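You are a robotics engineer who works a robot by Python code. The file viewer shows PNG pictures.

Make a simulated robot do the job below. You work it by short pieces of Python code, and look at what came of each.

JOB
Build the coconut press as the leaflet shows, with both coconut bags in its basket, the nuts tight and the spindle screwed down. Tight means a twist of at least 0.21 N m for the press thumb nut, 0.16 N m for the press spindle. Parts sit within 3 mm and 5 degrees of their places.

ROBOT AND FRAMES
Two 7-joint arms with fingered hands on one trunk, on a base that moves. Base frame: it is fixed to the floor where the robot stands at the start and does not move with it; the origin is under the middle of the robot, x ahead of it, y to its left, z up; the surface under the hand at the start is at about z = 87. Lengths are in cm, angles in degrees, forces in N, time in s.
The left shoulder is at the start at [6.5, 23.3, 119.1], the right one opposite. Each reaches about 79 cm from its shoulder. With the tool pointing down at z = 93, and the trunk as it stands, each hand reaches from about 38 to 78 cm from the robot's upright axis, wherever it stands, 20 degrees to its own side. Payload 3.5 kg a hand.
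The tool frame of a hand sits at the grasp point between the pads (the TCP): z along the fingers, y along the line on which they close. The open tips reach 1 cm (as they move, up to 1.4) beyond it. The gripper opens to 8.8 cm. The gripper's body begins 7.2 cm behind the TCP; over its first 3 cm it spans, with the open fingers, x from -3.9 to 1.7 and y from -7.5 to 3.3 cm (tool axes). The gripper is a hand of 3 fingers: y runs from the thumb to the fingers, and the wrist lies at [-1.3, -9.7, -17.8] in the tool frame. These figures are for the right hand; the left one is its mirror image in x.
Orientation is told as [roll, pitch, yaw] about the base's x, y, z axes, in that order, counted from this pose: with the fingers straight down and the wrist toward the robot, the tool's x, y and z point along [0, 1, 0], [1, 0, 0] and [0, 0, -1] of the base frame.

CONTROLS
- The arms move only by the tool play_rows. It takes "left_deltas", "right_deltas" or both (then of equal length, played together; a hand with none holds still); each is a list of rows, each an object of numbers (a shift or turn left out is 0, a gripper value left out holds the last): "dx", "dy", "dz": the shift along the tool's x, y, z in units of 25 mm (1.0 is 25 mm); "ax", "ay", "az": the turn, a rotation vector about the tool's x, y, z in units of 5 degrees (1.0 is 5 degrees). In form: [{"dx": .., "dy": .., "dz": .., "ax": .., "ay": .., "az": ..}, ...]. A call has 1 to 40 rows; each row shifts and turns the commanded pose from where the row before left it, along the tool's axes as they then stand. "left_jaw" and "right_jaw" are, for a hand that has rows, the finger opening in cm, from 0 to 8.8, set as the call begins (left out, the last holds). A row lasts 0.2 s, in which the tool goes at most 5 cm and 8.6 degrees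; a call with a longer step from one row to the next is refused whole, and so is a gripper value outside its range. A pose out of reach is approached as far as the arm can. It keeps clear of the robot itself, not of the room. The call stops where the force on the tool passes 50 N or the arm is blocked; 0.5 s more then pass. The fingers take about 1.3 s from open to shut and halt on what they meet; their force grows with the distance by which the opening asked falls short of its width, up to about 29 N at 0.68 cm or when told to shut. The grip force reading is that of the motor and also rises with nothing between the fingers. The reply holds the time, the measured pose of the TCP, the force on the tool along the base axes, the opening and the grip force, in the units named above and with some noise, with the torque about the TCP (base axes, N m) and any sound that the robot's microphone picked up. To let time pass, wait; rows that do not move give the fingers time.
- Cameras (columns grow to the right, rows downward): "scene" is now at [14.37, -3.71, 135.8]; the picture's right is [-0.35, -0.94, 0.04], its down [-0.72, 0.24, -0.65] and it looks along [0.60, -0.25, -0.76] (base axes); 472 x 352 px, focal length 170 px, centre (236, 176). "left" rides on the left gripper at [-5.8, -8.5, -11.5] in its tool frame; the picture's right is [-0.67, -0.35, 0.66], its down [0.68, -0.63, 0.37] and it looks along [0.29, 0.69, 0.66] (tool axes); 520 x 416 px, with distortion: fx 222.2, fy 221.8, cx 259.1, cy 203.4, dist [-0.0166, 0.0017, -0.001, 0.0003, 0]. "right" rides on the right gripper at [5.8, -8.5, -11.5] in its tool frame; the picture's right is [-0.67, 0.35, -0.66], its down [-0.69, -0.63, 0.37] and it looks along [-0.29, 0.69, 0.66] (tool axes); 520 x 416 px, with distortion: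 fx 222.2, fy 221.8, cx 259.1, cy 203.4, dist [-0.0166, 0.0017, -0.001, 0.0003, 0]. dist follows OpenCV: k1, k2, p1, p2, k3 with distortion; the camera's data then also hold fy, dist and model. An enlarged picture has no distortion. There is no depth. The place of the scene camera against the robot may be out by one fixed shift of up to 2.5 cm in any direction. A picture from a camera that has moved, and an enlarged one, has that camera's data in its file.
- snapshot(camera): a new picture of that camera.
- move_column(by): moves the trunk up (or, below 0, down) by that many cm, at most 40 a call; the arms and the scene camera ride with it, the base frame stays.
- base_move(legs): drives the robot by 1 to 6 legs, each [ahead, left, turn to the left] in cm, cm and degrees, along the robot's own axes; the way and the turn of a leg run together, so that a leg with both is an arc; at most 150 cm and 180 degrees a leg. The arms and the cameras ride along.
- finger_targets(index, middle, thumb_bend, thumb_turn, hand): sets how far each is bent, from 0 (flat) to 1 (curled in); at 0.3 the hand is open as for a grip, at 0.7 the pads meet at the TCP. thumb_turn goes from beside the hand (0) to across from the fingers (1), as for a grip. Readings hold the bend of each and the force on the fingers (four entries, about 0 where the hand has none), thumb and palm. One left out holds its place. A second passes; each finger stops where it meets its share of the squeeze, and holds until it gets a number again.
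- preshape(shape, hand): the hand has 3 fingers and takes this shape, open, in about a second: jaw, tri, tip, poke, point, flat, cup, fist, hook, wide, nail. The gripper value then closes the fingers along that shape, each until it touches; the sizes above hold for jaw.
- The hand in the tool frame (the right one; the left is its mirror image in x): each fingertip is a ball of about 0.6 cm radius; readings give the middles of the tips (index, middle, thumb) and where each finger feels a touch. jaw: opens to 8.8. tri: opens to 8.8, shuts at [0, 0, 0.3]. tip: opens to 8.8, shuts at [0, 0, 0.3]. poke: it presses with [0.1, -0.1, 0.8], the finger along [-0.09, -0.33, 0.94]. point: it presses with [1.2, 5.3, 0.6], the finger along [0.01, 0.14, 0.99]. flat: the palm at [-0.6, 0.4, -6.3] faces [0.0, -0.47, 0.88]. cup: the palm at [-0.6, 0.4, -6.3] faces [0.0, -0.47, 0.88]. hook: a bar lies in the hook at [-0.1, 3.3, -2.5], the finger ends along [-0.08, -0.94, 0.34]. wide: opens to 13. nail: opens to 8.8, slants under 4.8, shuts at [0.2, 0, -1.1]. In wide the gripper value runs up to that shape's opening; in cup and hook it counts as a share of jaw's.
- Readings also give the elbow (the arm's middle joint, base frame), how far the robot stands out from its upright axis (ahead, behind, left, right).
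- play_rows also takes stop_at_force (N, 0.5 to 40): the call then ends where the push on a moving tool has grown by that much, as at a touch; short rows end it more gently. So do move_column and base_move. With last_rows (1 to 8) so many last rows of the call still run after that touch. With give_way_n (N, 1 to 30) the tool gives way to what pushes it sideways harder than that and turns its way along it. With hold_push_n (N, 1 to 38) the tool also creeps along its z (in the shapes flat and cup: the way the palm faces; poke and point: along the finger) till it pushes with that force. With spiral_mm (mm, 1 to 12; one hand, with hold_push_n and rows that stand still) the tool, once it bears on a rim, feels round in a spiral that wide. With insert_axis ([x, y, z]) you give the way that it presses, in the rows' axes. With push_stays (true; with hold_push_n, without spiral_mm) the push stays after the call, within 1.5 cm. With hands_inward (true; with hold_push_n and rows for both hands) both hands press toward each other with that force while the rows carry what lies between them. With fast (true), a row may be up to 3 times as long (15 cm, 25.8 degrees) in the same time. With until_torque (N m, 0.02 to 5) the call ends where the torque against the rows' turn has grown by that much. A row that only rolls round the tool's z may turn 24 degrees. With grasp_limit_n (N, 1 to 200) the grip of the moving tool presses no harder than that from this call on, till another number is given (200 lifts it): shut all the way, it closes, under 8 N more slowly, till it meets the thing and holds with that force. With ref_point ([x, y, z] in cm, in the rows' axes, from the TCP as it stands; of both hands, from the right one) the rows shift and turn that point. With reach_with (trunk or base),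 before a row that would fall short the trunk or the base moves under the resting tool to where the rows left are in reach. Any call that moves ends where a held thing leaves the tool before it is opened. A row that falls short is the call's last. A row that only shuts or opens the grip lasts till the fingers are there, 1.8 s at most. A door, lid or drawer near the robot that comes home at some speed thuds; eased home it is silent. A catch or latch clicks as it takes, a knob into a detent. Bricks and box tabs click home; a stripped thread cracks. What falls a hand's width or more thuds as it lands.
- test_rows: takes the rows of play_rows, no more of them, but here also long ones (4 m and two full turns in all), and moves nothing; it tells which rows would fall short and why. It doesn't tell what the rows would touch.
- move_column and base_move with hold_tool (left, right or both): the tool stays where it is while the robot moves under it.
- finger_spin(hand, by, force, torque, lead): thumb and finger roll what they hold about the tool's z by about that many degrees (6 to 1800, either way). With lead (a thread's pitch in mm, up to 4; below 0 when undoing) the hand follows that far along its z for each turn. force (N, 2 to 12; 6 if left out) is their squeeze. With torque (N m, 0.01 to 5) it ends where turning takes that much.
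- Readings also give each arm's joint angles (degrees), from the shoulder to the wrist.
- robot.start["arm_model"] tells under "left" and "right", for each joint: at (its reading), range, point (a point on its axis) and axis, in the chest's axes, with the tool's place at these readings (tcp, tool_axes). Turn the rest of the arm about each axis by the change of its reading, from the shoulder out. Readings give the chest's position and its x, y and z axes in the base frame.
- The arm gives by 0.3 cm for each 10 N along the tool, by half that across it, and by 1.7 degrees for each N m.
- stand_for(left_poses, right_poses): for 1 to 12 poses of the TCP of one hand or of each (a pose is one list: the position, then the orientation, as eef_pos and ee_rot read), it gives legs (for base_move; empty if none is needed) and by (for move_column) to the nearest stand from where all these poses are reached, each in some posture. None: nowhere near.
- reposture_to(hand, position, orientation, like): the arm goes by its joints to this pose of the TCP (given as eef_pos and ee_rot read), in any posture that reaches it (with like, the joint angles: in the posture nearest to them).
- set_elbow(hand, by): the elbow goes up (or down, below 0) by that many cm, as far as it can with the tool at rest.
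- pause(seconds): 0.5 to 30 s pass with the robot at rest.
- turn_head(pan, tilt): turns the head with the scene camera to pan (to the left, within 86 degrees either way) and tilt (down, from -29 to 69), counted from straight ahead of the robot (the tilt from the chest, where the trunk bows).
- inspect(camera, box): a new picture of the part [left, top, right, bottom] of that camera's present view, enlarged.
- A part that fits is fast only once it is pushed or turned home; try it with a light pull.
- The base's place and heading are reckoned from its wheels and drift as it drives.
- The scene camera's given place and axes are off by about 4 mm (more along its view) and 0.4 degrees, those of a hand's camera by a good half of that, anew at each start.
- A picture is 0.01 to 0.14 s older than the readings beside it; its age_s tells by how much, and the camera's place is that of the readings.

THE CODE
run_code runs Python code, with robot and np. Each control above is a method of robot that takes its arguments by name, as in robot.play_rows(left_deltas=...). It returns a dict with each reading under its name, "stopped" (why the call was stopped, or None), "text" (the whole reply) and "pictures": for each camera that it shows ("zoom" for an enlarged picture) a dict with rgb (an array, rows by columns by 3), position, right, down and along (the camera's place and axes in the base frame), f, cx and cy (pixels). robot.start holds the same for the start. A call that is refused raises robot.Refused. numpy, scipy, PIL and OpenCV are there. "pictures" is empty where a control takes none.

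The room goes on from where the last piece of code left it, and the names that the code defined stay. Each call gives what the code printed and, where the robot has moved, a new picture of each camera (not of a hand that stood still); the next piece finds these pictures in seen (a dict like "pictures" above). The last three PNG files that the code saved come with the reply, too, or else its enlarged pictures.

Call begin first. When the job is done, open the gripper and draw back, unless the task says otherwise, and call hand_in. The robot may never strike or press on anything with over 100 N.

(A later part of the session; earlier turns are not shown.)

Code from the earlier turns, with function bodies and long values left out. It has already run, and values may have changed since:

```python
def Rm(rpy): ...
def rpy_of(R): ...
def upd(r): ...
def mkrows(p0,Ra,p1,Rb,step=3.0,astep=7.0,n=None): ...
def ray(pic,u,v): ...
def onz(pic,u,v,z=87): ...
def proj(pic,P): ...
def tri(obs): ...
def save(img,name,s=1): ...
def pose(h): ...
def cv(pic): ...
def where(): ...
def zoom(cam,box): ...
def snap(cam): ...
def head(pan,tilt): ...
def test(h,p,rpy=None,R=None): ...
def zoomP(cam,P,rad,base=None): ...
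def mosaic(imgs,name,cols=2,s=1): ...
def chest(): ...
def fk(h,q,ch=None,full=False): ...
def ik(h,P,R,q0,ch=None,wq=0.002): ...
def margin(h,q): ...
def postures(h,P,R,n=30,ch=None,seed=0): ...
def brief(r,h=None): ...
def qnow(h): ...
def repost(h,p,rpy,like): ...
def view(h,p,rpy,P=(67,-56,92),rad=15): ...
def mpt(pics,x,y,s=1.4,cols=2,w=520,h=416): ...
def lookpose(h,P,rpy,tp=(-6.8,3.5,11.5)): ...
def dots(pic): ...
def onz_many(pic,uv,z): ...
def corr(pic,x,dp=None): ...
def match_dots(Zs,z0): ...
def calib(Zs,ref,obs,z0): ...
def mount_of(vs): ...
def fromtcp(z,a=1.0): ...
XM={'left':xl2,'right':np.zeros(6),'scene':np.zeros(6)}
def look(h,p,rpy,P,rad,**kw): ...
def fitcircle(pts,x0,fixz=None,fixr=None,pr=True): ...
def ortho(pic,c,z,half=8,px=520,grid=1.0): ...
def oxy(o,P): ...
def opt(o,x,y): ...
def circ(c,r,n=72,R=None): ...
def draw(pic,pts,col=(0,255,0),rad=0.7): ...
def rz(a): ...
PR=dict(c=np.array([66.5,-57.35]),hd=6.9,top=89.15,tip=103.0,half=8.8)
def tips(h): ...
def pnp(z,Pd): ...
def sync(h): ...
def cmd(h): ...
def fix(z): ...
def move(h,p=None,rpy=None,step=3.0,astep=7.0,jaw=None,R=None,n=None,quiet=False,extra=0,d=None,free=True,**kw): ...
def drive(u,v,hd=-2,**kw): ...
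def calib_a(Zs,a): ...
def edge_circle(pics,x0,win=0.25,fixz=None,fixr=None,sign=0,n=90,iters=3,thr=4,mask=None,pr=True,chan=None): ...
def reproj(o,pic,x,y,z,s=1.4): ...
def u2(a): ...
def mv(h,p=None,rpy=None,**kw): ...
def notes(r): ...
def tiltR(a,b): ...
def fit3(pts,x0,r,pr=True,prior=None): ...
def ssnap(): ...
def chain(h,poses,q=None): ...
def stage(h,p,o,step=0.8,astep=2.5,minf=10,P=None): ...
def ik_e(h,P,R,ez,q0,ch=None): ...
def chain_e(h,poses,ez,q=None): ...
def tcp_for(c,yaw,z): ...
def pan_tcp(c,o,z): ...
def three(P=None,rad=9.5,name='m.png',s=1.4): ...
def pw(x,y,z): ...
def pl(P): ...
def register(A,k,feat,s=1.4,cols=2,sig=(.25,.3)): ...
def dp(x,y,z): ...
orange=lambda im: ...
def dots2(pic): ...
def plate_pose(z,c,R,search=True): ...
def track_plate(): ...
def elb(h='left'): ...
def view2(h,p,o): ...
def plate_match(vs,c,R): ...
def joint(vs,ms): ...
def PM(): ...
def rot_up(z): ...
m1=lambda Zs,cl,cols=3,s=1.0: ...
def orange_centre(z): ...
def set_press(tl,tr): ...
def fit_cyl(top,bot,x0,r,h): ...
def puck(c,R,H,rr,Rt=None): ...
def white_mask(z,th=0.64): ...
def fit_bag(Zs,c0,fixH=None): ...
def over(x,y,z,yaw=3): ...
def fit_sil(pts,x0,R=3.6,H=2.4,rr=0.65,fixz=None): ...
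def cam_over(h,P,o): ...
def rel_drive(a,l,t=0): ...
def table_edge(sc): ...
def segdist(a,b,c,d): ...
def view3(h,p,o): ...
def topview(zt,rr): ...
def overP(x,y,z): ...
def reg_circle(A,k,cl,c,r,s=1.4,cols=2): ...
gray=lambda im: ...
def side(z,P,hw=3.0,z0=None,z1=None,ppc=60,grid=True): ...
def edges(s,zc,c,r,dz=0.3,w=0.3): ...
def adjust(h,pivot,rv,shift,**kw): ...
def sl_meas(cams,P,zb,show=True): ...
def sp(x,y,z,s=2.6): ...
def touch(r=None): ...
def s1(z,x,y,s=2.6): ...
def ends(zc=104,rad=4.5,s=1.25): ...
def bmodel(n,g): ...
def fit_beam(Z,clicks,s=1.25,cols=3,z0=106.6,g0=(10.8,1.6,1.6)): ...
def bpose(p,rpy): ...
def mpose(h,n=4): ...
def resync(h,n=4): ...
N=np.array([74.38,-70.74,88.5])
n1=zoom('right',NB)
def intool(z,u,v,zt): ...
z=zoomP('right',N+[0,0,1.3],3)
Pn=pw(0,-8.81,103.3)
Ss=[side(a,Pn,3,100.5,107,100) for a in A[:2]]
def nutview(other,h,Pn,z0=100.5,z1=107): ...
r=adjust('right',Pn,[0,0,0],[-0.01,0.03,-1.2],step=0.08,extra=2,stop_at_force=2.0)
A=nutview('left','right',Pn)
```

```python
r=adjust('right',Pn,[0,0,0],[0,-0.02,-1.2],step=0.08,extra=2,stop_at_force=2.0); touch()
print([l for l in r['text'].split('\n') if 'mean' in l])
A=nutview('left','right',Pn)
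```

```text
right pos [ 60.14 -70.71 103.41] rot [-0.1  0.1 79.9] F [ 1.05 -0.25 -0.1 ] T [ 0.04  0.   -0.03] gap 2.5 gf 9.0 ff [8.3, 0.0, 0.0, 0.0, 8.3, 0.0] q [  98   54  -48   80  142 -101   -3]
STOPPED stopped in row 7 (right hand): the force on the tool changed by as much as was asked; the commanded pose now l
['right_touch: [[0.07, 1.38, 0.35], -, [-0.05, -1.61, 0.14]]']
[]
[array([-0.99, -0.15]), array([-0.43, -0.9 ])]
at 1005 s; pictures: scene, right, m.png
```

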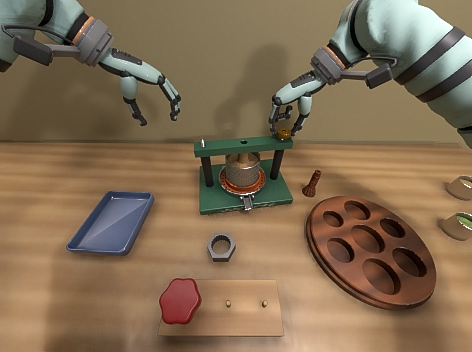

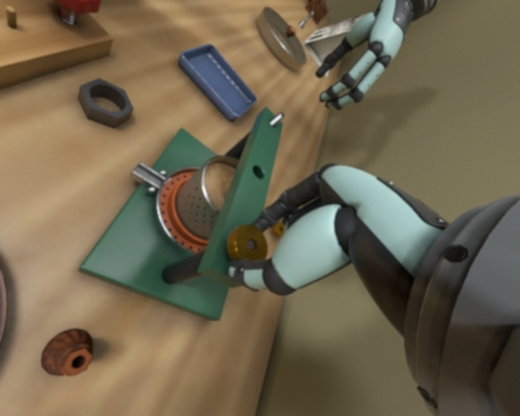

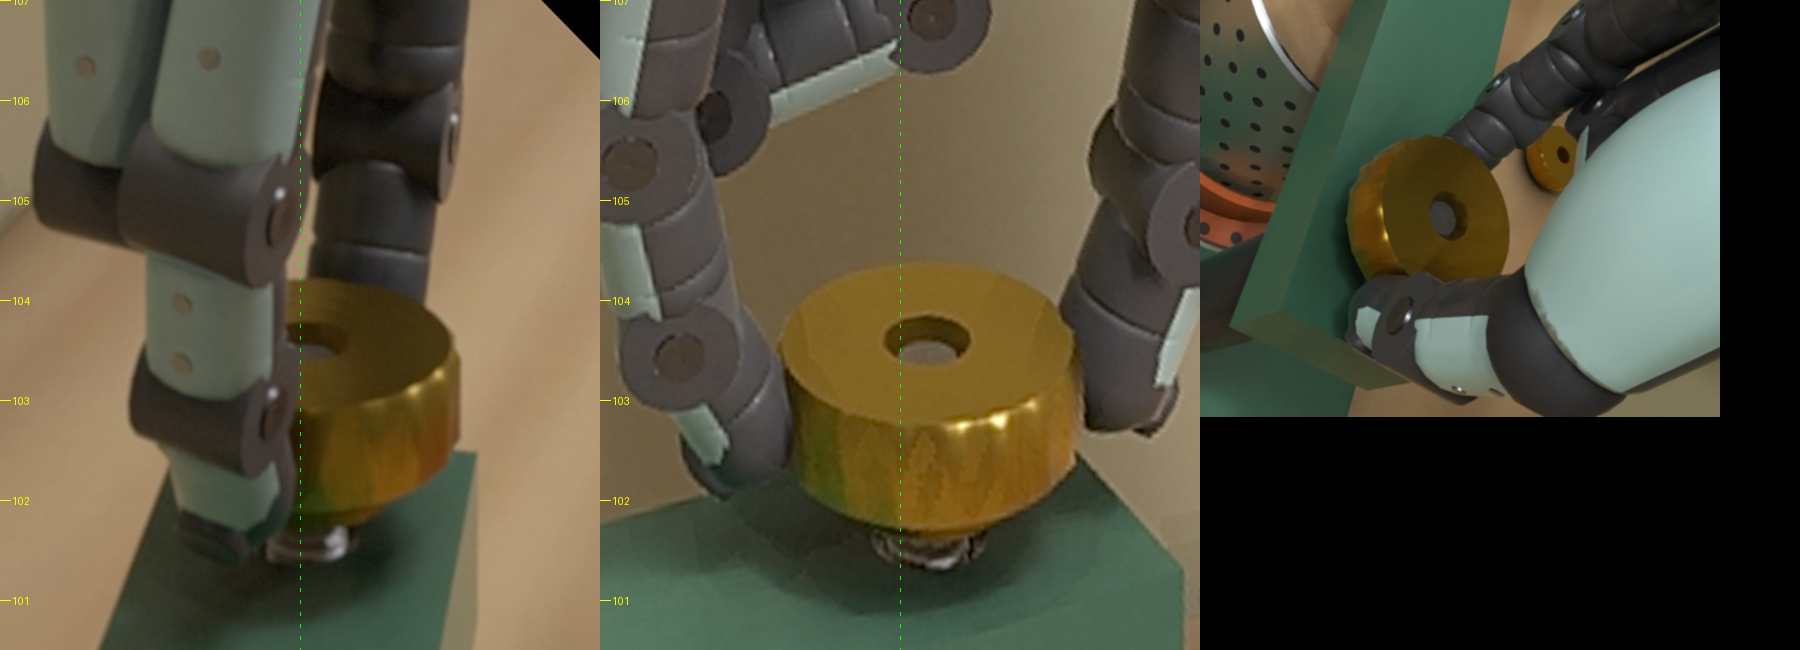

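```python
def turn(h,deg,astep=5.0,extra=1,**kw):
    n=max(1,int(np.ceil(abs(deg)/astep))); rows=[{'az':deg/n/5}]*n+[{'dx':0}]*extra
    y0=rpy_of(pose(h)[1])[2]
    r=upd(robot.play_rows(**{h+'_deltas':rows},**kw)); sync(h); brief(r,h)
    print('turned',round((y0-rpy_of(pose(h)[1])[2]+180)%360-180,1)); return r
r=turn('right',110,hold_push_n=3,until_torque=0.15); touch()
A=nutview('left','right',Pn)
```

```text
right pos [ 60.03 -70.74 103.21] rot [  0.1   0.2 -29.9] F [-0.86 -0.85  1.9 ] T [-0.01 -0.03  0.04] gap 2.4 gf 9.1 ff [9.0, 0.1, 0.1, 0.1, 9.4, 0.1] q [ 126   54  -86  100  116 -112  132]
turned 109.8
['right_touch: [[0.03, 1.45, 0.27], -, [-0.08, -1.65, 0.16]]']
[array([-0.99, -0.15]), array([-0.43, -0.9 ])]
at 1009 s; pictures: scene, right, m.png
```

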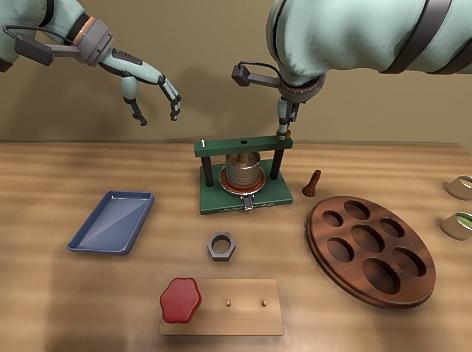

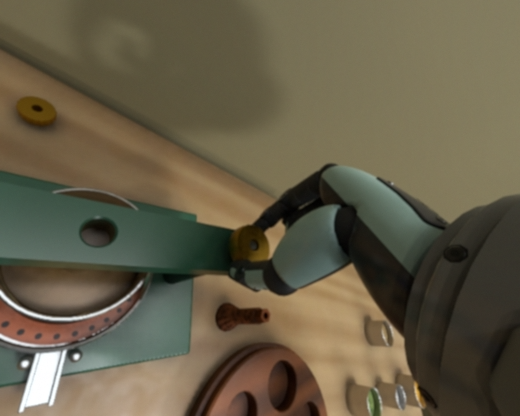

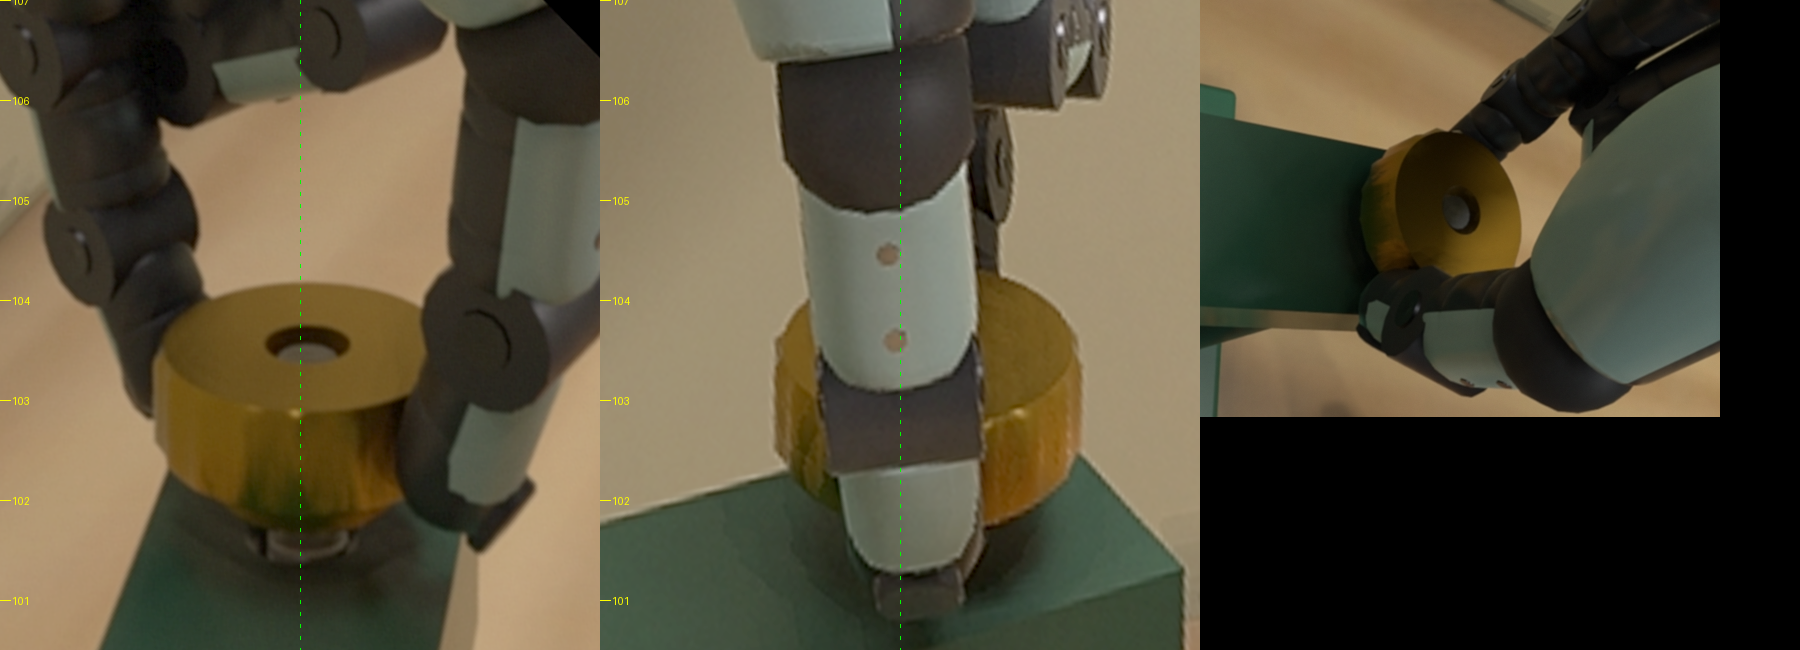

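```python
r=move('right',jaw=3.9,n=1,extra=3,free=False); resync('right',1)
Pr=pw(0,-8.81,103.33)
r=move('right',Pr+Rm([0,0,10])@np.array([0,0.1,0]),[0,0,10],astep=5,extra=2,stop_at_force=4)
print(pl(pose('right')[0]))
def spin(h,by,**kw):
    r=upd(robot.finger_spin(hand=h,by=by,**kw)); sync(h); brief(r,h); return r
r=spin('right',360,force=6,torque=0.12,lead=1.25)
A=nutview('left','right',Pn)
```

```text
right pos [ 60.26 -70.61 103.04] rot [  0.1   0.2 -29.9] F [-0.12 -0.26 -0.1 ] T [ 0.04 -0.01  0.01] gap 3.89 gf 0.1 ff [0.0, 0.1, 0.0, 0.1, 0.1, 0.0] q [ 126   54  -86  101  116 -112  132]
right pos [ 60.03 -70.67 103.54] rot [-0.1 -0.1  9.9] F [ 0.09 -0.82  0.8 ] T [0.01 0.01 0.03] gap 3.89 gf 0.1 ff [0.0, 0.1, 0.0, 0.0, 0.0, 0.1] q [111  62 -67 105 107 -92  82]
[ -0.02  -8.88 103.54]
right pos [ 60.08 -70.71 103.34] rot [-0.1 -0.1  9.9] F [ 0.15  0.16 -0.3 ] T [-0.01  0.04 -0.01] gap 2.55 gf 0.1 ff [0.0, 0.0, 0.1, 0.0, 0.1, 0.0] q [111  62 -67 105 106 -92  82]
  > fingers rolled: 362.0
  > strokes: 11
[array([-0.99, -0.15]), array([-0.43, -0.9 ])]
at 1038 s; pictures: scene, right, m.png
```

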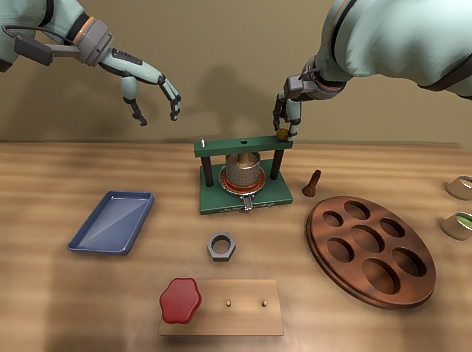

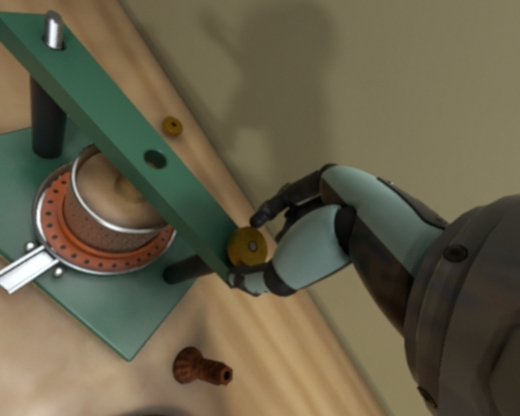

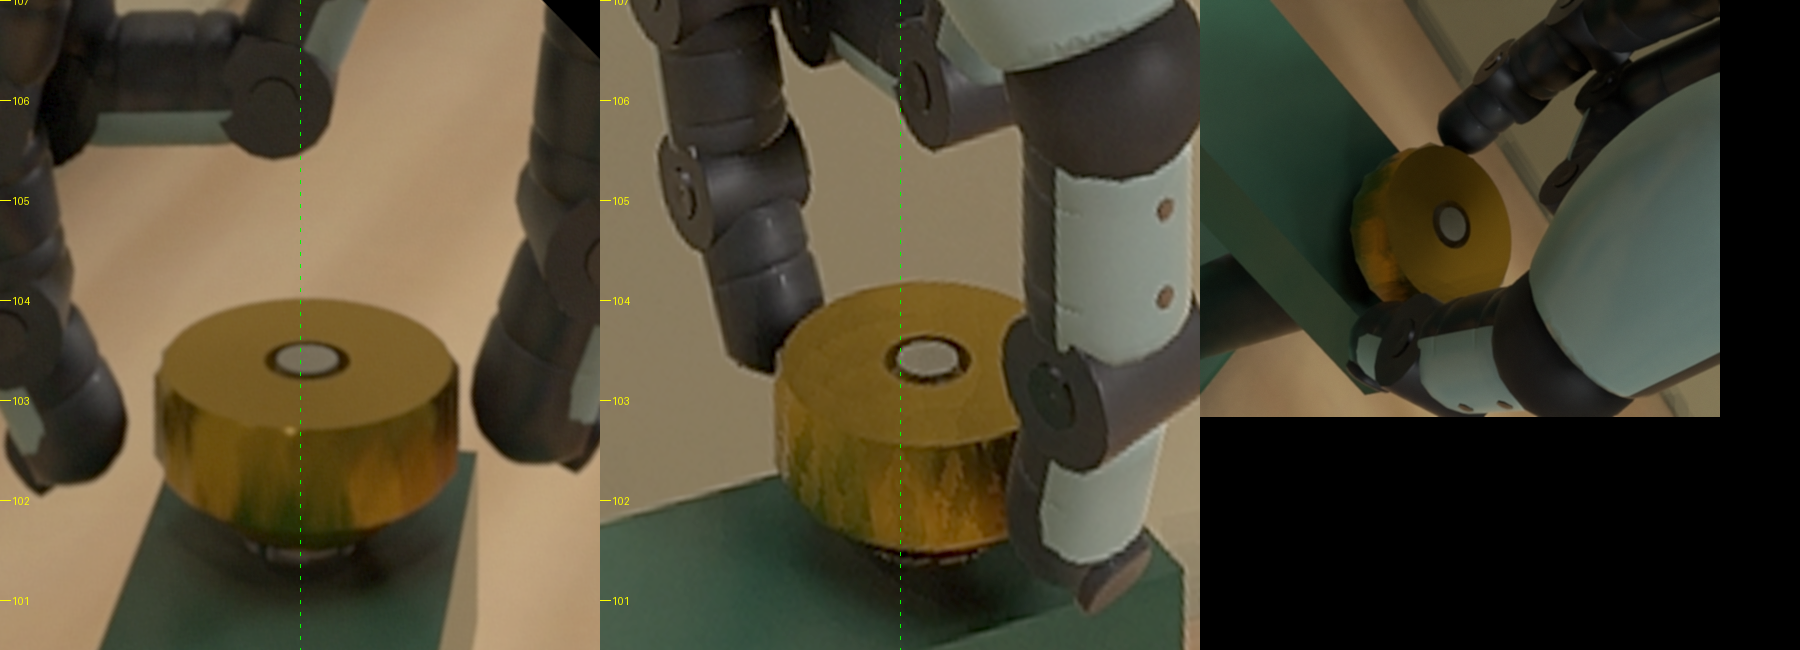

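```python
r=move('right',d=[0,0,-0.2],n=2,extra=1,free=False)
r=spin('right',900,force=6,torque=0.12,lead=1.25)
A=nutview('left','right',Pn)
```

```text
right pos [ 60.   -70.66 102.94] rot [-0.1 -0.1  9.9] F [-0.91 -0.13  0.2 ] T [-0.01  0.04  0.01] gap 3.38 gf 0.0 ff [0.0, 0.0, 0.0, 0.0, 0.1, 0.0] q [111  62 -68 105 106 -92  82]
right pos [ 59.99 -72.39 102.98] rot [ -0.8   0.1 -31.9] F [-0.16 -0.7   0.5 ] T [0.06 0.03 0.01] gap 5.68 gf 0.1 ff [0.1, 0.0, 0.1, 0.0, 0.1, 0.1] q [ 131   56  -93  101  117 -107  131]
  > fingers rolled: 843.0
  > strokes: 24
[array([-0.99, -0.15]), array([-0.43, -0.9 ])]
at 1133 s; pictures: scene, right, m.png
```

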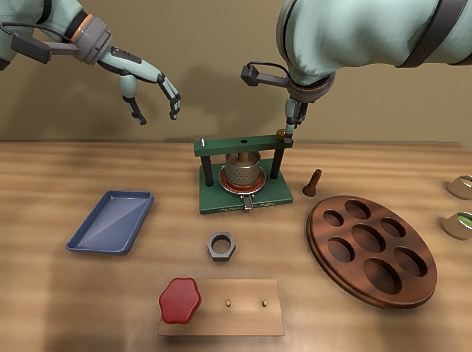

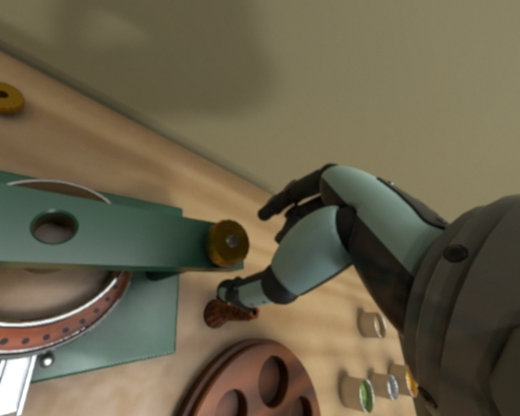

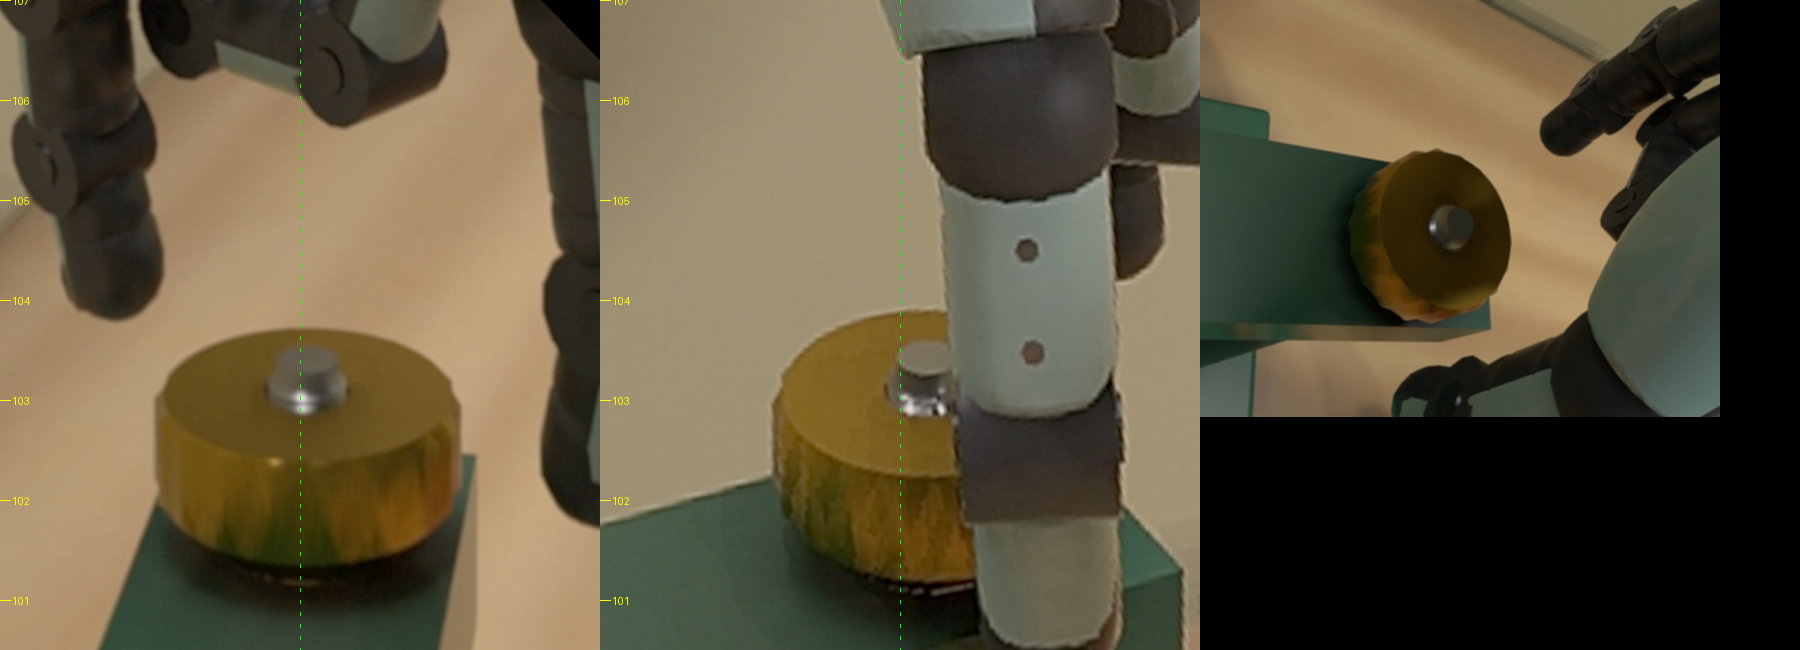

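```python
print(r['text']); print({k:v for k,v in r.items() if not k.startswith(('left_','right_')) and k not in('text','pictures')})
A=three(pw(0,0,99),13)
```

```text
time: 1133.1
left_eef_pos: [42.29, -63.83, 106.9]
left_ee_rot: [-0.2, -0.2, -92.5]
left_ft_force: [-0.2, -0.1, -0.6]
left_mean force: [-0.02, 0.0, 0.16]
left_ft_torque: [0.01, -0.01, 0.0]
left_finger_gap: 4.37
left_finger_force: 0.0
left_shape: jaw
left_bend: [0.5, 0.49, 0.52, 1.0]
left_finger forces: [0.0, 0.0, 0.1, 0.1, 0.0, 0.0]
left_fingertips: [[-0.47, 2.78, 0.3], [0.96, 2.93, 0.41], [0.0, -2.92, 0.36]]
left_joint angles: [94.6, 64.1, -40.4, 89.5, 137.0, -101.6, 17.1]
left_elbow: [34.86, -30.45, 110.05]
right_eef_pos: [30.84, -88.81, 102.98]
right_ee_rot: [-0.8, 0.1, -52.4]
right_ft_force: [-0.4, -0.6, 0.5]
right_mean force: [-0.55, -1.76, -0.03]
right_ft_torque: [0.07, 0.01, 0.01]
right_finger_gap: 5.68
right_finger_force: 0.1
right_shape: tip
right_bend: [0.44, 0.93, 0.45, 1.0]
right_finger forces: [0.1, 0.0, 0.1, 0.0, 0.1, 0.1]
right_fingertips: [[0.05, 3.41, 0.36], [-0.72, -0.25, -3.87], [0.11, -3.59, 0.2]]
right_joint angles: [131.3, 56.0, -92.9, 101.3, 116.9, -107.2, 130.7]
right_elbow: [0.37, -98.86, 122.89]
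trunk travel left (down, up): [-14.1, 31.3]
robot x, y, heading: [-14.84, -52.82, -26.6]
stands out: [61.9, 25.1, 49.7, 40.7]
chest position: [-10.38, -55.15, 105.67]
chest axes: [[0.863, -0.4331, -0.26], [0.4484, 0.8938, -0.0005], [0.2326, -0.1162, 0.9656]]
head pan, tilt: [0.1, 30.0]
fingers rolled: 843.0
strokes: 24
{'stopped': None, 'time': 1133.1, 'trunk travel left (down, up)': [-14.1, 31.3], 'robot x, y, heading': [-14.84, -52.82, -26.6], 'stands out': [61.9, 25.1, 49.7, 40.7], 'chest position': [-10.38, -55.15, 105.67], 'chest axes': [[0.863, -0.4331, -0.26], [0.4484, 0.8938, -0.0005], [0.2326, -0.1162, 0.9656]], 'head pan, tilt': [0.1, 30.0], 'fingers rolled': 843.0, 'strokes': 24}
at 1133 s; pictures: m.png
```

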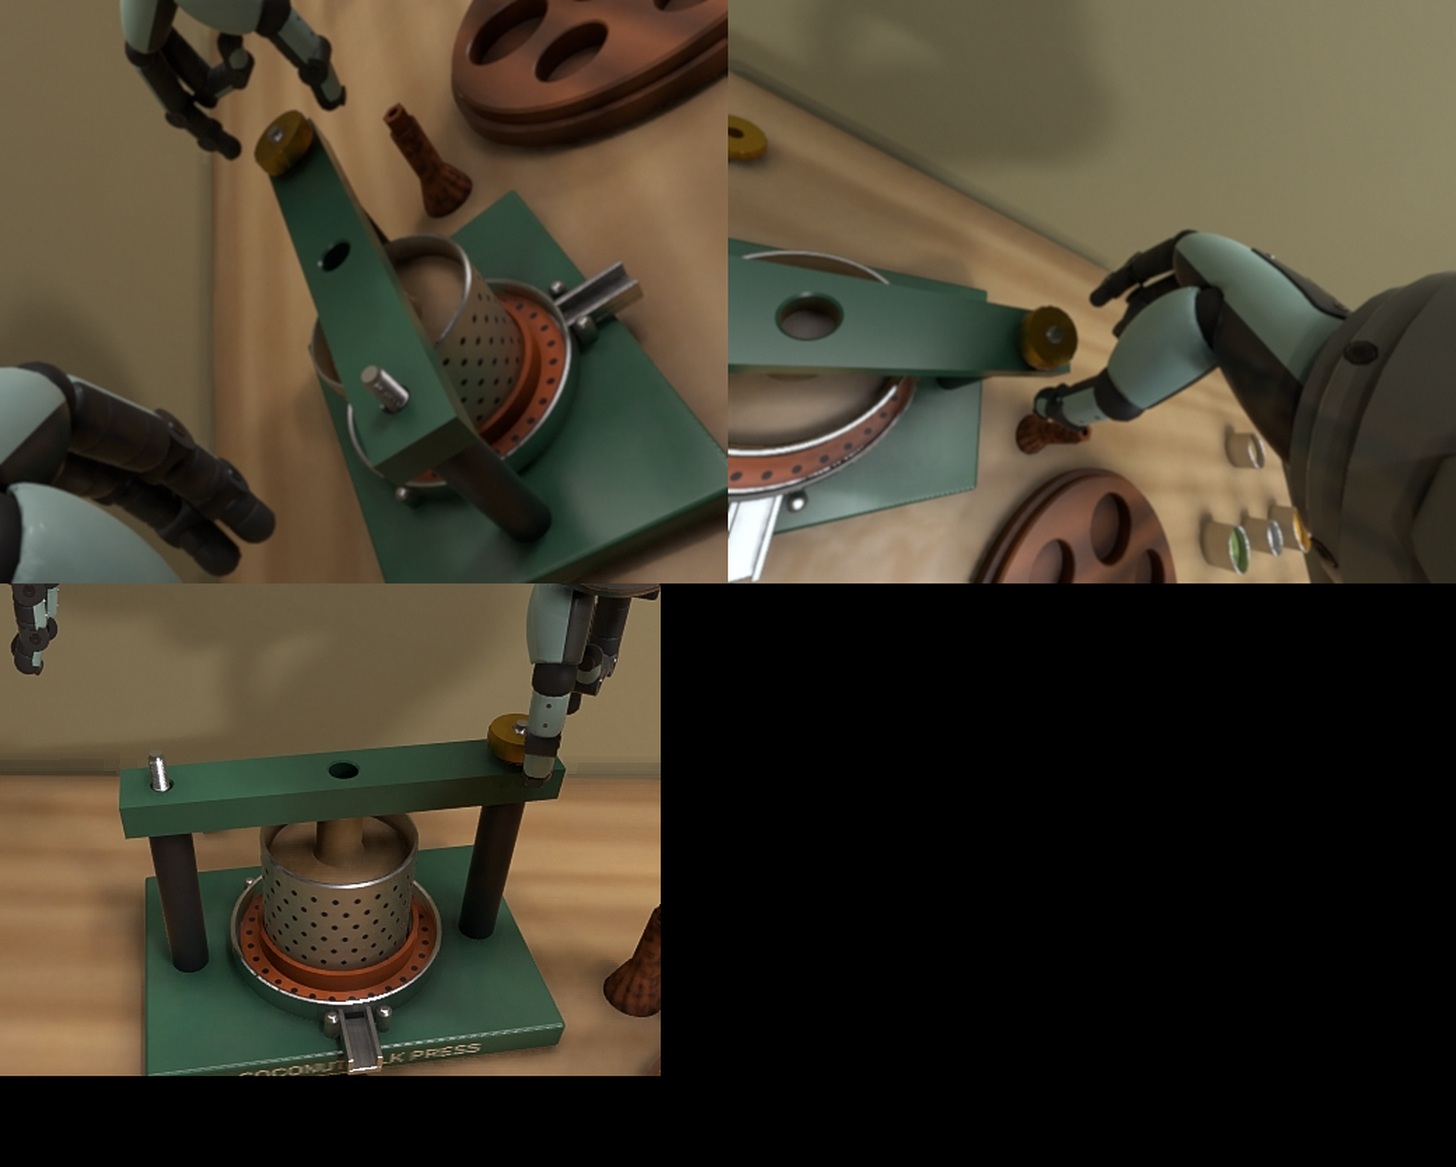

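```python
r=move('right',d=[0,0,4.5],step=1.0,stop_at_force=5); assert not r['stopped']
mv('right',pw(-2,-17,108),[0,0,30]); 
r=upd(robot.preshape(shape='jaw',hand='right'))
mv('right',pw(4,-18,107),[0,0,70],jaw=5); elb('right')
r=upd(robot.preshape(shape='tip',hand='left'))
chain('left',[(pw(10,12,106),[0,0,-66]),(pw(13.5,9,100),[0,0,-66]),(pw(15.8,6.7,93),[0,0,-66]),(pw(15.8,6.7,88.3),[0,0,-66])])
mv('left',pw(10,12,106),[0,0,-66],step=2,jaw=4.0)
r=move('left',pw(13.5,9,100),[0,0,-66],step=1.0,stop_at_force=6); assert not r['stopped']
r=move('left',pw(15.8,6.7,93),[0,0,-66],step=1.0,stop_at_force=6,extra=2)
print(r['left_fingertips']); elb('left')
N=pw(15.8,6.68,88.5)
A=[fix(zoomP('left',N,4)),fix(zoomP('right',N,5)),fix(zoomP('right',pw(8,9,97),14)),fix(zoomP('scene',pw(8,9,97),16))]
mosaic(A,'m.png',2,1.4)
```

```text
right pos [ 59.98 -72.4  107.47] rot [ -0.8   0.1 -31.9] F [ 1.32  0.17 -1.4 ] T [0.   0.02 0.03] gap 5.68 gf 0.1 ff [0.0, 0.0, 0.0, 0.1, 0.1, 0.0] q [ 136   56  -92   97  123 -111  128]
elbow [ 37.07 -96.75 113.39] [ 106.   58.  -56.   62.  150. -105.   -9.]
[ 69.19 -49.4  106.  ] [0, 0, -66] [ 101.   50.  -45.   69.  127. -100.   13.] 0.0 37 elb [ 47. -24. 110.] wr [ 66. -40. 124.]
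[ 72.81 -52.25 100.  ] [0, 0, -66] [ 98.  42. -46.  58. 119. -93.   4.] 0.0 45 elb [ 48. -27. 108.] wr [ 70. -43. 118.]
[ 75.2  -54.45  93.  ] [0, 0, -66] [ 95.  34. -48.  49. 113. -85.  -6.] 0.0 47 elb [ 48. -31. 105.] wr [ 72. -45. 111.]
[ 75.2  -54.45  88.3 ] [0, 0, -66] [ 90.  33. -48.  50. 110. -80.  -9.] 0.0 48 elb [ 48. -30. 102.] wr [ 72. -45. 106.]
left pos [ 72.83 -52.48 100.09] rot [ -0.1  -0.1 -65.9] F [0.15 0.16 0.2 ] T [-0.01 -0.    0.02] gap 4.1 gf 0.1 ff [0.0, 0.0, 0.1, 0.0, 0.0, 0.1] q [ 98  42 -45  60 119 -94   6]
left pos [ 75.12 -54.42  92.86] rot [ -0.1  -0.1 -65.9] F [-0.47 -1.03  0.5 ] T [ 0.02  0.02 -0.02] gap 4.1 gf 0.0 ff [0.0, 0.0, 0.0, 0.0, 0.1, 0.0] q [ 94  35 -45  51 112 -86  -4]
[[0.01, 2.58, 0.29], [0.77, -0.36, -3.87], [0.0, -2.71, 0.33]]
elbow [ 48.02 -30.1  104.42] [ 94.  35. -45.  51. 112. -86.  -4.]
at 1151 s; pictures: scene, right, left, m.png
```

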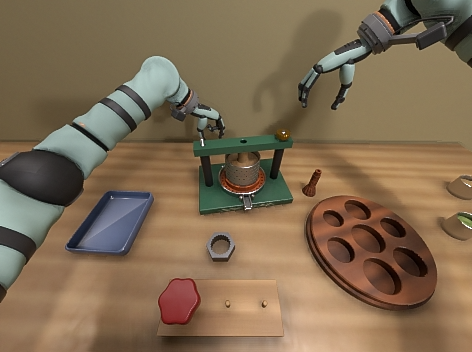

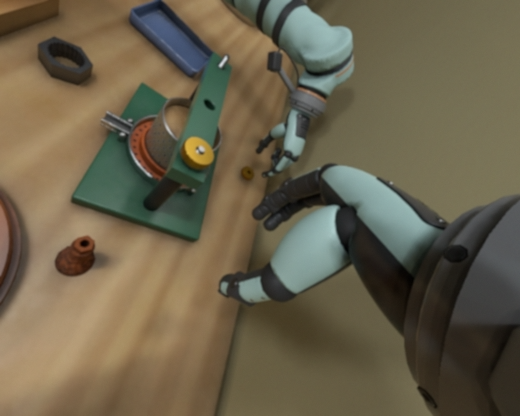

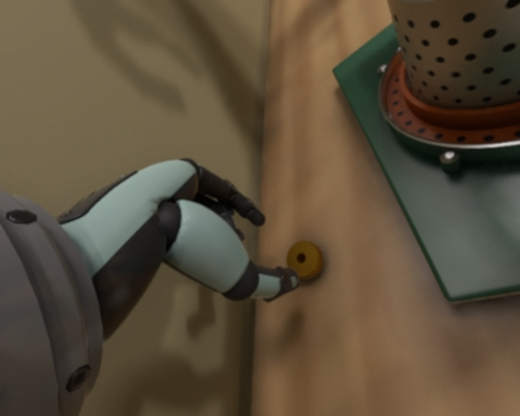

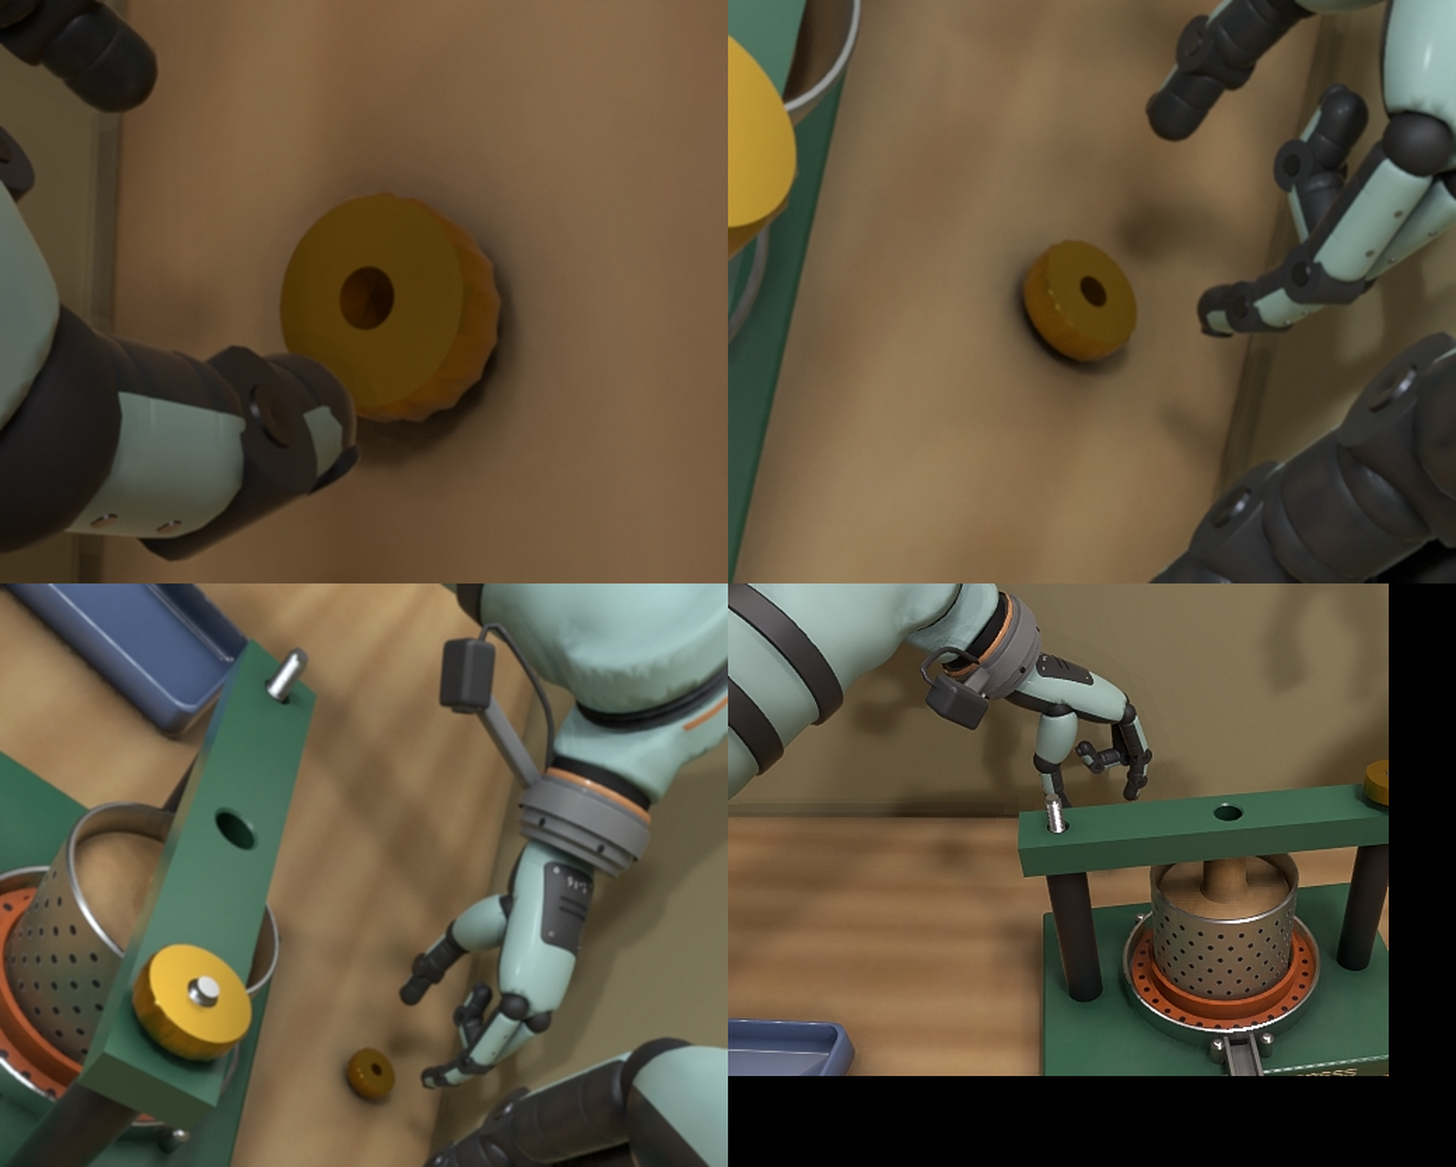

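```python
P,e=tri([mpt(A,366,298),mpt(A,1093,291)]); print(P,pl(P),e,onz(*mpt(A,366,298),z=88.52))
N=onz(*mpt(A,366,298),z=88.52); R=Rm([0,0,-66]); Pg=N-R@np.array([0,-0.1,0]); Pg[2]=88.27
r=move('left',Pg+[0,0,1.5],[0,0,-66],step=0.5,stop_at_force=4,extra=2)
assert not r['stopped']
z=zoomP('left',N,3.5); Pt,Rt=pose('left')
mosaic([ortho(fix(z),N,88.52,half=2.5,px=600),z],'m.png',2,1.2); print(N,Rt.T@(N-Pt),cmd('left')[0])
```

```text
[ 75.13 -54.3   88.61] [15.74  6.85 88.61] [0.05, 0.05] [ 75.24 -54.35  88.52]
left pos [ 75.29 -54.56  89.7 ] rot [ -0.1  -0.1 -65.9] F [ 0.08 -0.5  -0.2 ] T [0.01 0.03 0.05] gap 4.1 gf 0.1 ff [0.1, 0.0, 0.0, 0.0, 0.1, 0.0] q [ 91  34 -45  51 109 -83  -6]
[ 75.24 -54.35  88.52] [ 0.04 -0.22  1.18] [ 75.28 -54.47  89.75]
at 1153 s; pictures: scene, left, m.png
```

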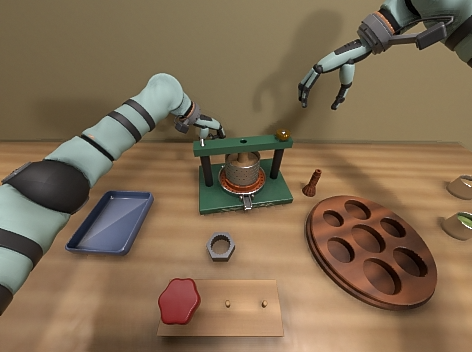

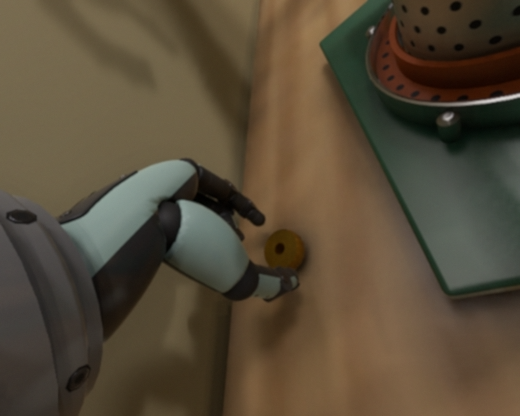

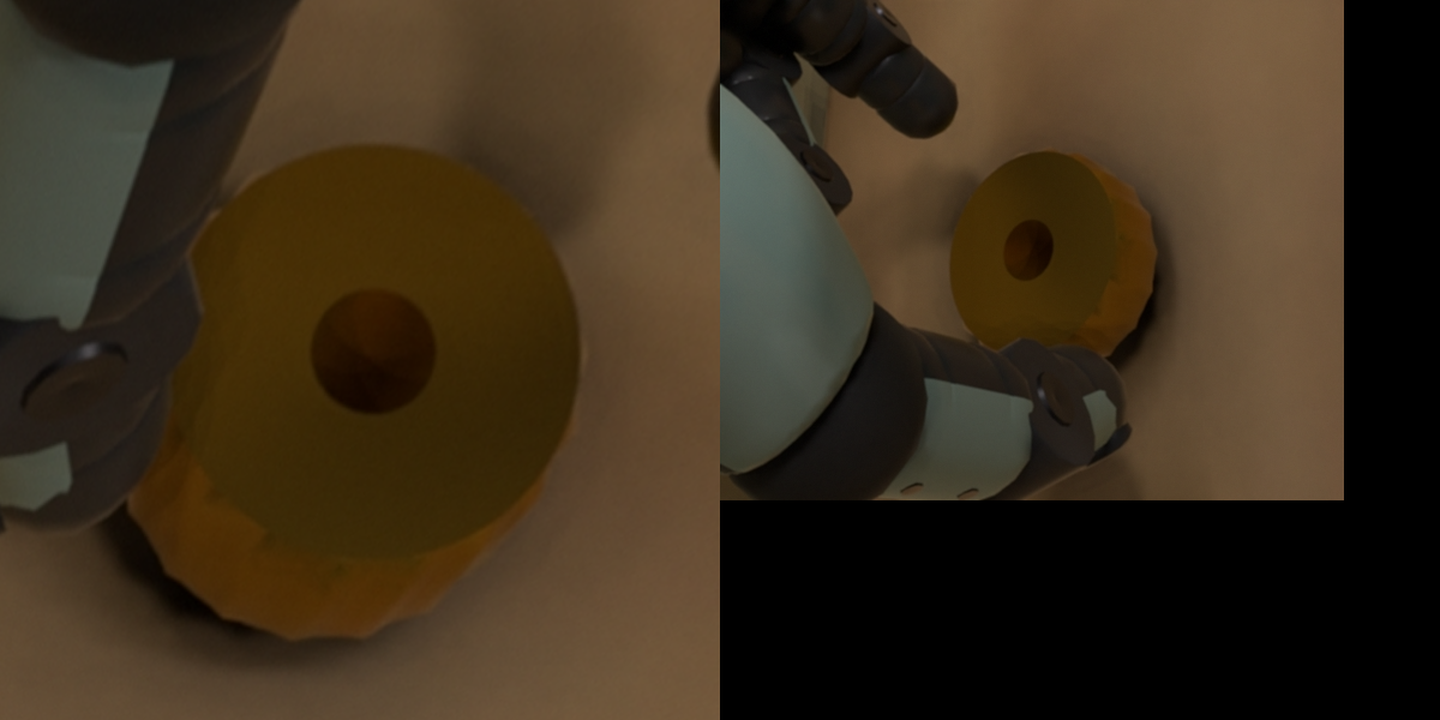

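```python
r=move('left',d=[0.03,0.02,-1.45],step=0.3,stop_at_force=3,extra=2,free=False)
print(tips('left'))
assert not r['stopped']
r=move('left',jaw=0,n=1,extra=6,grasp_limit_n=9,free=False); touch()
NBl=[220,205,320,285]
n0=zoom('left',NBl)
r=move('left',d=[0,0,1.5],step=0.4,extra=3,free=False); touch()
n1=zoom('left',NBl); zl=fix(zoomP('right',N+[0,0,1.5],5))
mosaic([n0,n1,zl],'m.png',3,1.2)
chain('left',[(pw(13,9,98),[0,0,-62]),(pw(8,11,106),[0,0,-50]),(pw(0,8.8,105.5),[0,0,-20]),(pw(0,8.8,104),[0,0,20]),(pw(0,8.8,104),[0,0,40]),(pw(0,8.8,104),[0,0,-30]),(pw(0,8.8,104),[0,0,-70]),(pw(0,8.8,104),[0,0,-95])])
```

```text
left pos [ 75.35 -54.54  88.29] rot [ -0.1  -0.1 -65.9] F [-0.19 -0.07 -0.5 ] T [0.04 0.01 0.01] gap 4.1 gf 0.1 ff [0.0, 0.0, 0.0, 0.1, 0.1, 0.1] q [ 89  33 -45  51 108 -81  -8]
[[ 76.42 -56.9   88.  ]
 [ 75.91 -53.89  92.16]
 [ 74.25 -52.07  87.96]]
left pos [ 75.36 -54.53  88.28] rot [ -0.1  -0.1 -65.9] F [ 0.44 -0.05  0.3 ] T [-0.02  0.02  0.01] gap 2.56 gf 8.8 ff [8.1, 0.0, 0.0, 0.1, 8.1, 0.0] q [ 89  33 -45  51 108 -81  -8]
['left_touch: [[-0.02, 1.45, 0.32], -, [0.01, -1.49, 0.31]]']
left pos [ 75.32 -54.51  89.76] rot [ -0.1  -0.1 -65.9] F [ 0.47  0.18 -1.3 ] T [ 0.01 -0.01 -0.02] gap 2.56 gf 9.1 ff [8.1, 0.1, 0.1, 0.0, 8.0, 0.0] q [ 90  34 -45  51 109 -83  -6]
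['left_touch: [[0.01, 1.5, 0.34], -, [-0.01, -1.54, 0.32]]']
[ 72.31 -52.27  98.  ] [0, 0, -62] [ 94.  43. -46.  65. 114. -90.  10.] 0.0 50 elb [ 48. -26. 106.] wr [ 69. -43. 116.]
[ 67.23 -50.48 106.  ] [0, 0, -50] [101.  54. -49.  83. 117. -95.  36.] 0.0 47 elb [ 46. -22. 111.] wr [ 62. -42. 124.]
[ 59.33 -53.   105.5 ] [0, 0, -20] [ 112.   59.  -63.  107.  110. -103.   93.] 0.01 37 elb [ 45. -21. 116.] wr [ 51. -48. 123.]
[ 59.33 -53.   104.  ] [0, 0, 20] [ 130.   51.  -87.  102.  122. -116.  141.] 0.01 31 elb [ 44. -27. 122.] wr [ 50. -55. 122.]
[ 59.33 -53.   104.  ] [0, 0, 40] [ 138.   44.  -98.   95.  135. -120.  159.] 0.0 13 elb [ 43. -31. 125.] wr [ 51. -58. 122.]
[ 59.33 -53.   104.  ] [0, 0, -30] [114.  62. -68. 108. 109. -89.  78.] 0.01 36 elb [ 44. -20. 117.] wr [ 52. -47. 122.]
[ 59.33 -53.   104.  ] [0, 0, -70] [100.  59. -51.  97. 126. -88.  25.] 0.01 38 elb [ 45. -20. 111.] wr [ 57. -43. 122.]
[ 59.33 -53.   104.  ] [0, 0, -95] [  98.   52.  -46.   85.  142. -101.    1.] 0.0 22 elb [ 47. -22. 109.] wr [ 61. -43. 122.]
at 1159 s; pictures: scene, left, m.png
```

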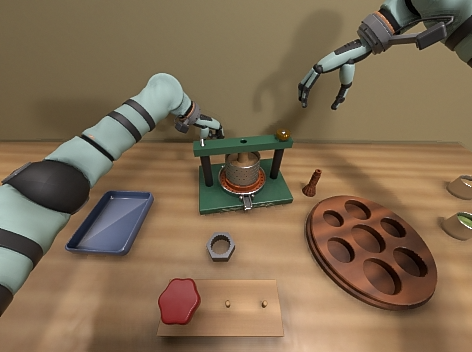

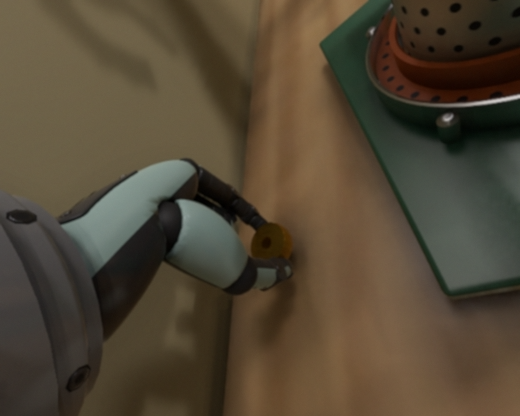

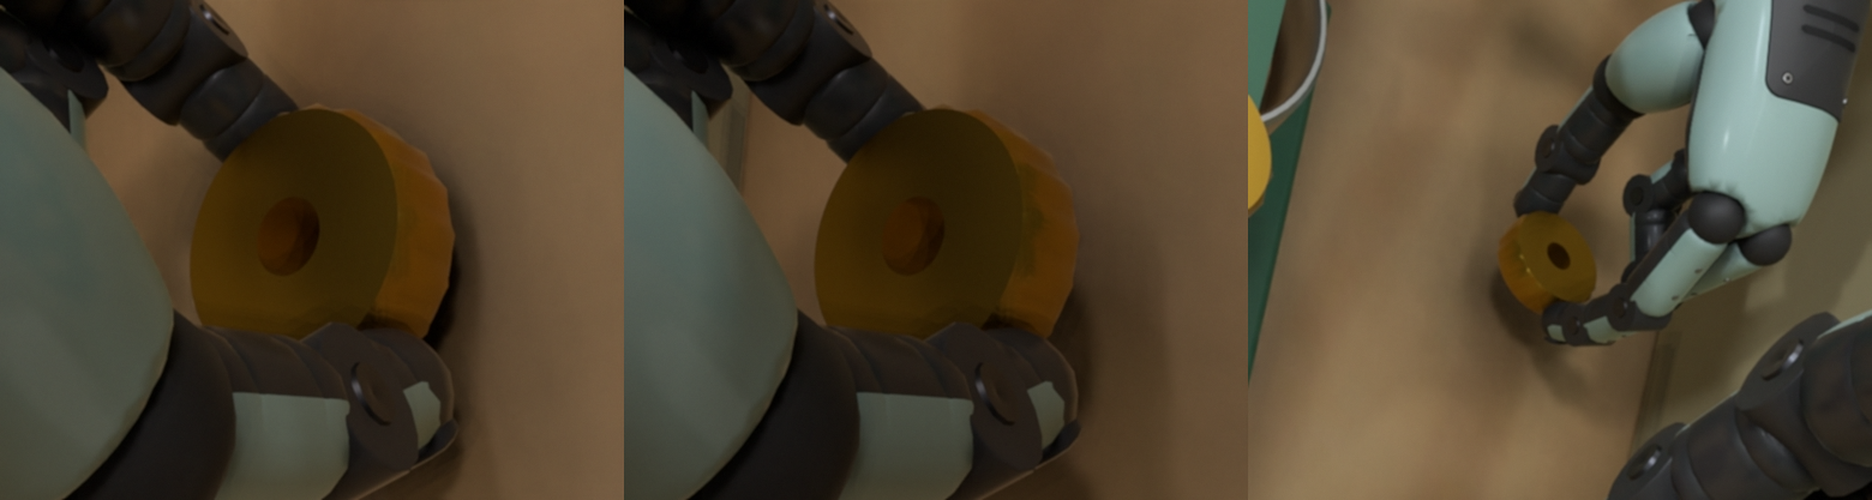

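```python
mv('left',pw(13.5,9,98),[0,0,-64],step=1.2)
mv('left',pw(9,11,106),[0,0,-55],step=1.2,astep=4)
mv('left',pw(2,9.5,106),[0,0,-45],step=1.2,astep=4)
mv('right',pw(3,-17,107),[0,0,76],extra=1)
r=move('left',pw(0,8.81,105.0),[0,0,-40],step=0.6,astep=3,extra=3); touch()
Pn=pw(0,8.81,103.3)
A=nutview('right','left',Pn)
```

```text
left pos [ 59.23 -52.97 105.05] rot [ -0.1  -0.1 -39.7] F [ 0.27  0.42 -1.3 ] T [-0.    0.01  0.01] gap 2.56 gf 9.3 ff [8.4, 0.1, 0.1, 0.0, 8.3, 0.0] q [105  60 -55 106 112 -94  66]
['left_touch: [[0.01, 1.51, 0.27], -, [-0.07, -1.49, 0.26]]']
[array([ 0.99, -0.16]), array([ 0.09, -1.  ])]
at 1167 s; pictures: scene, right, left, m.png
```

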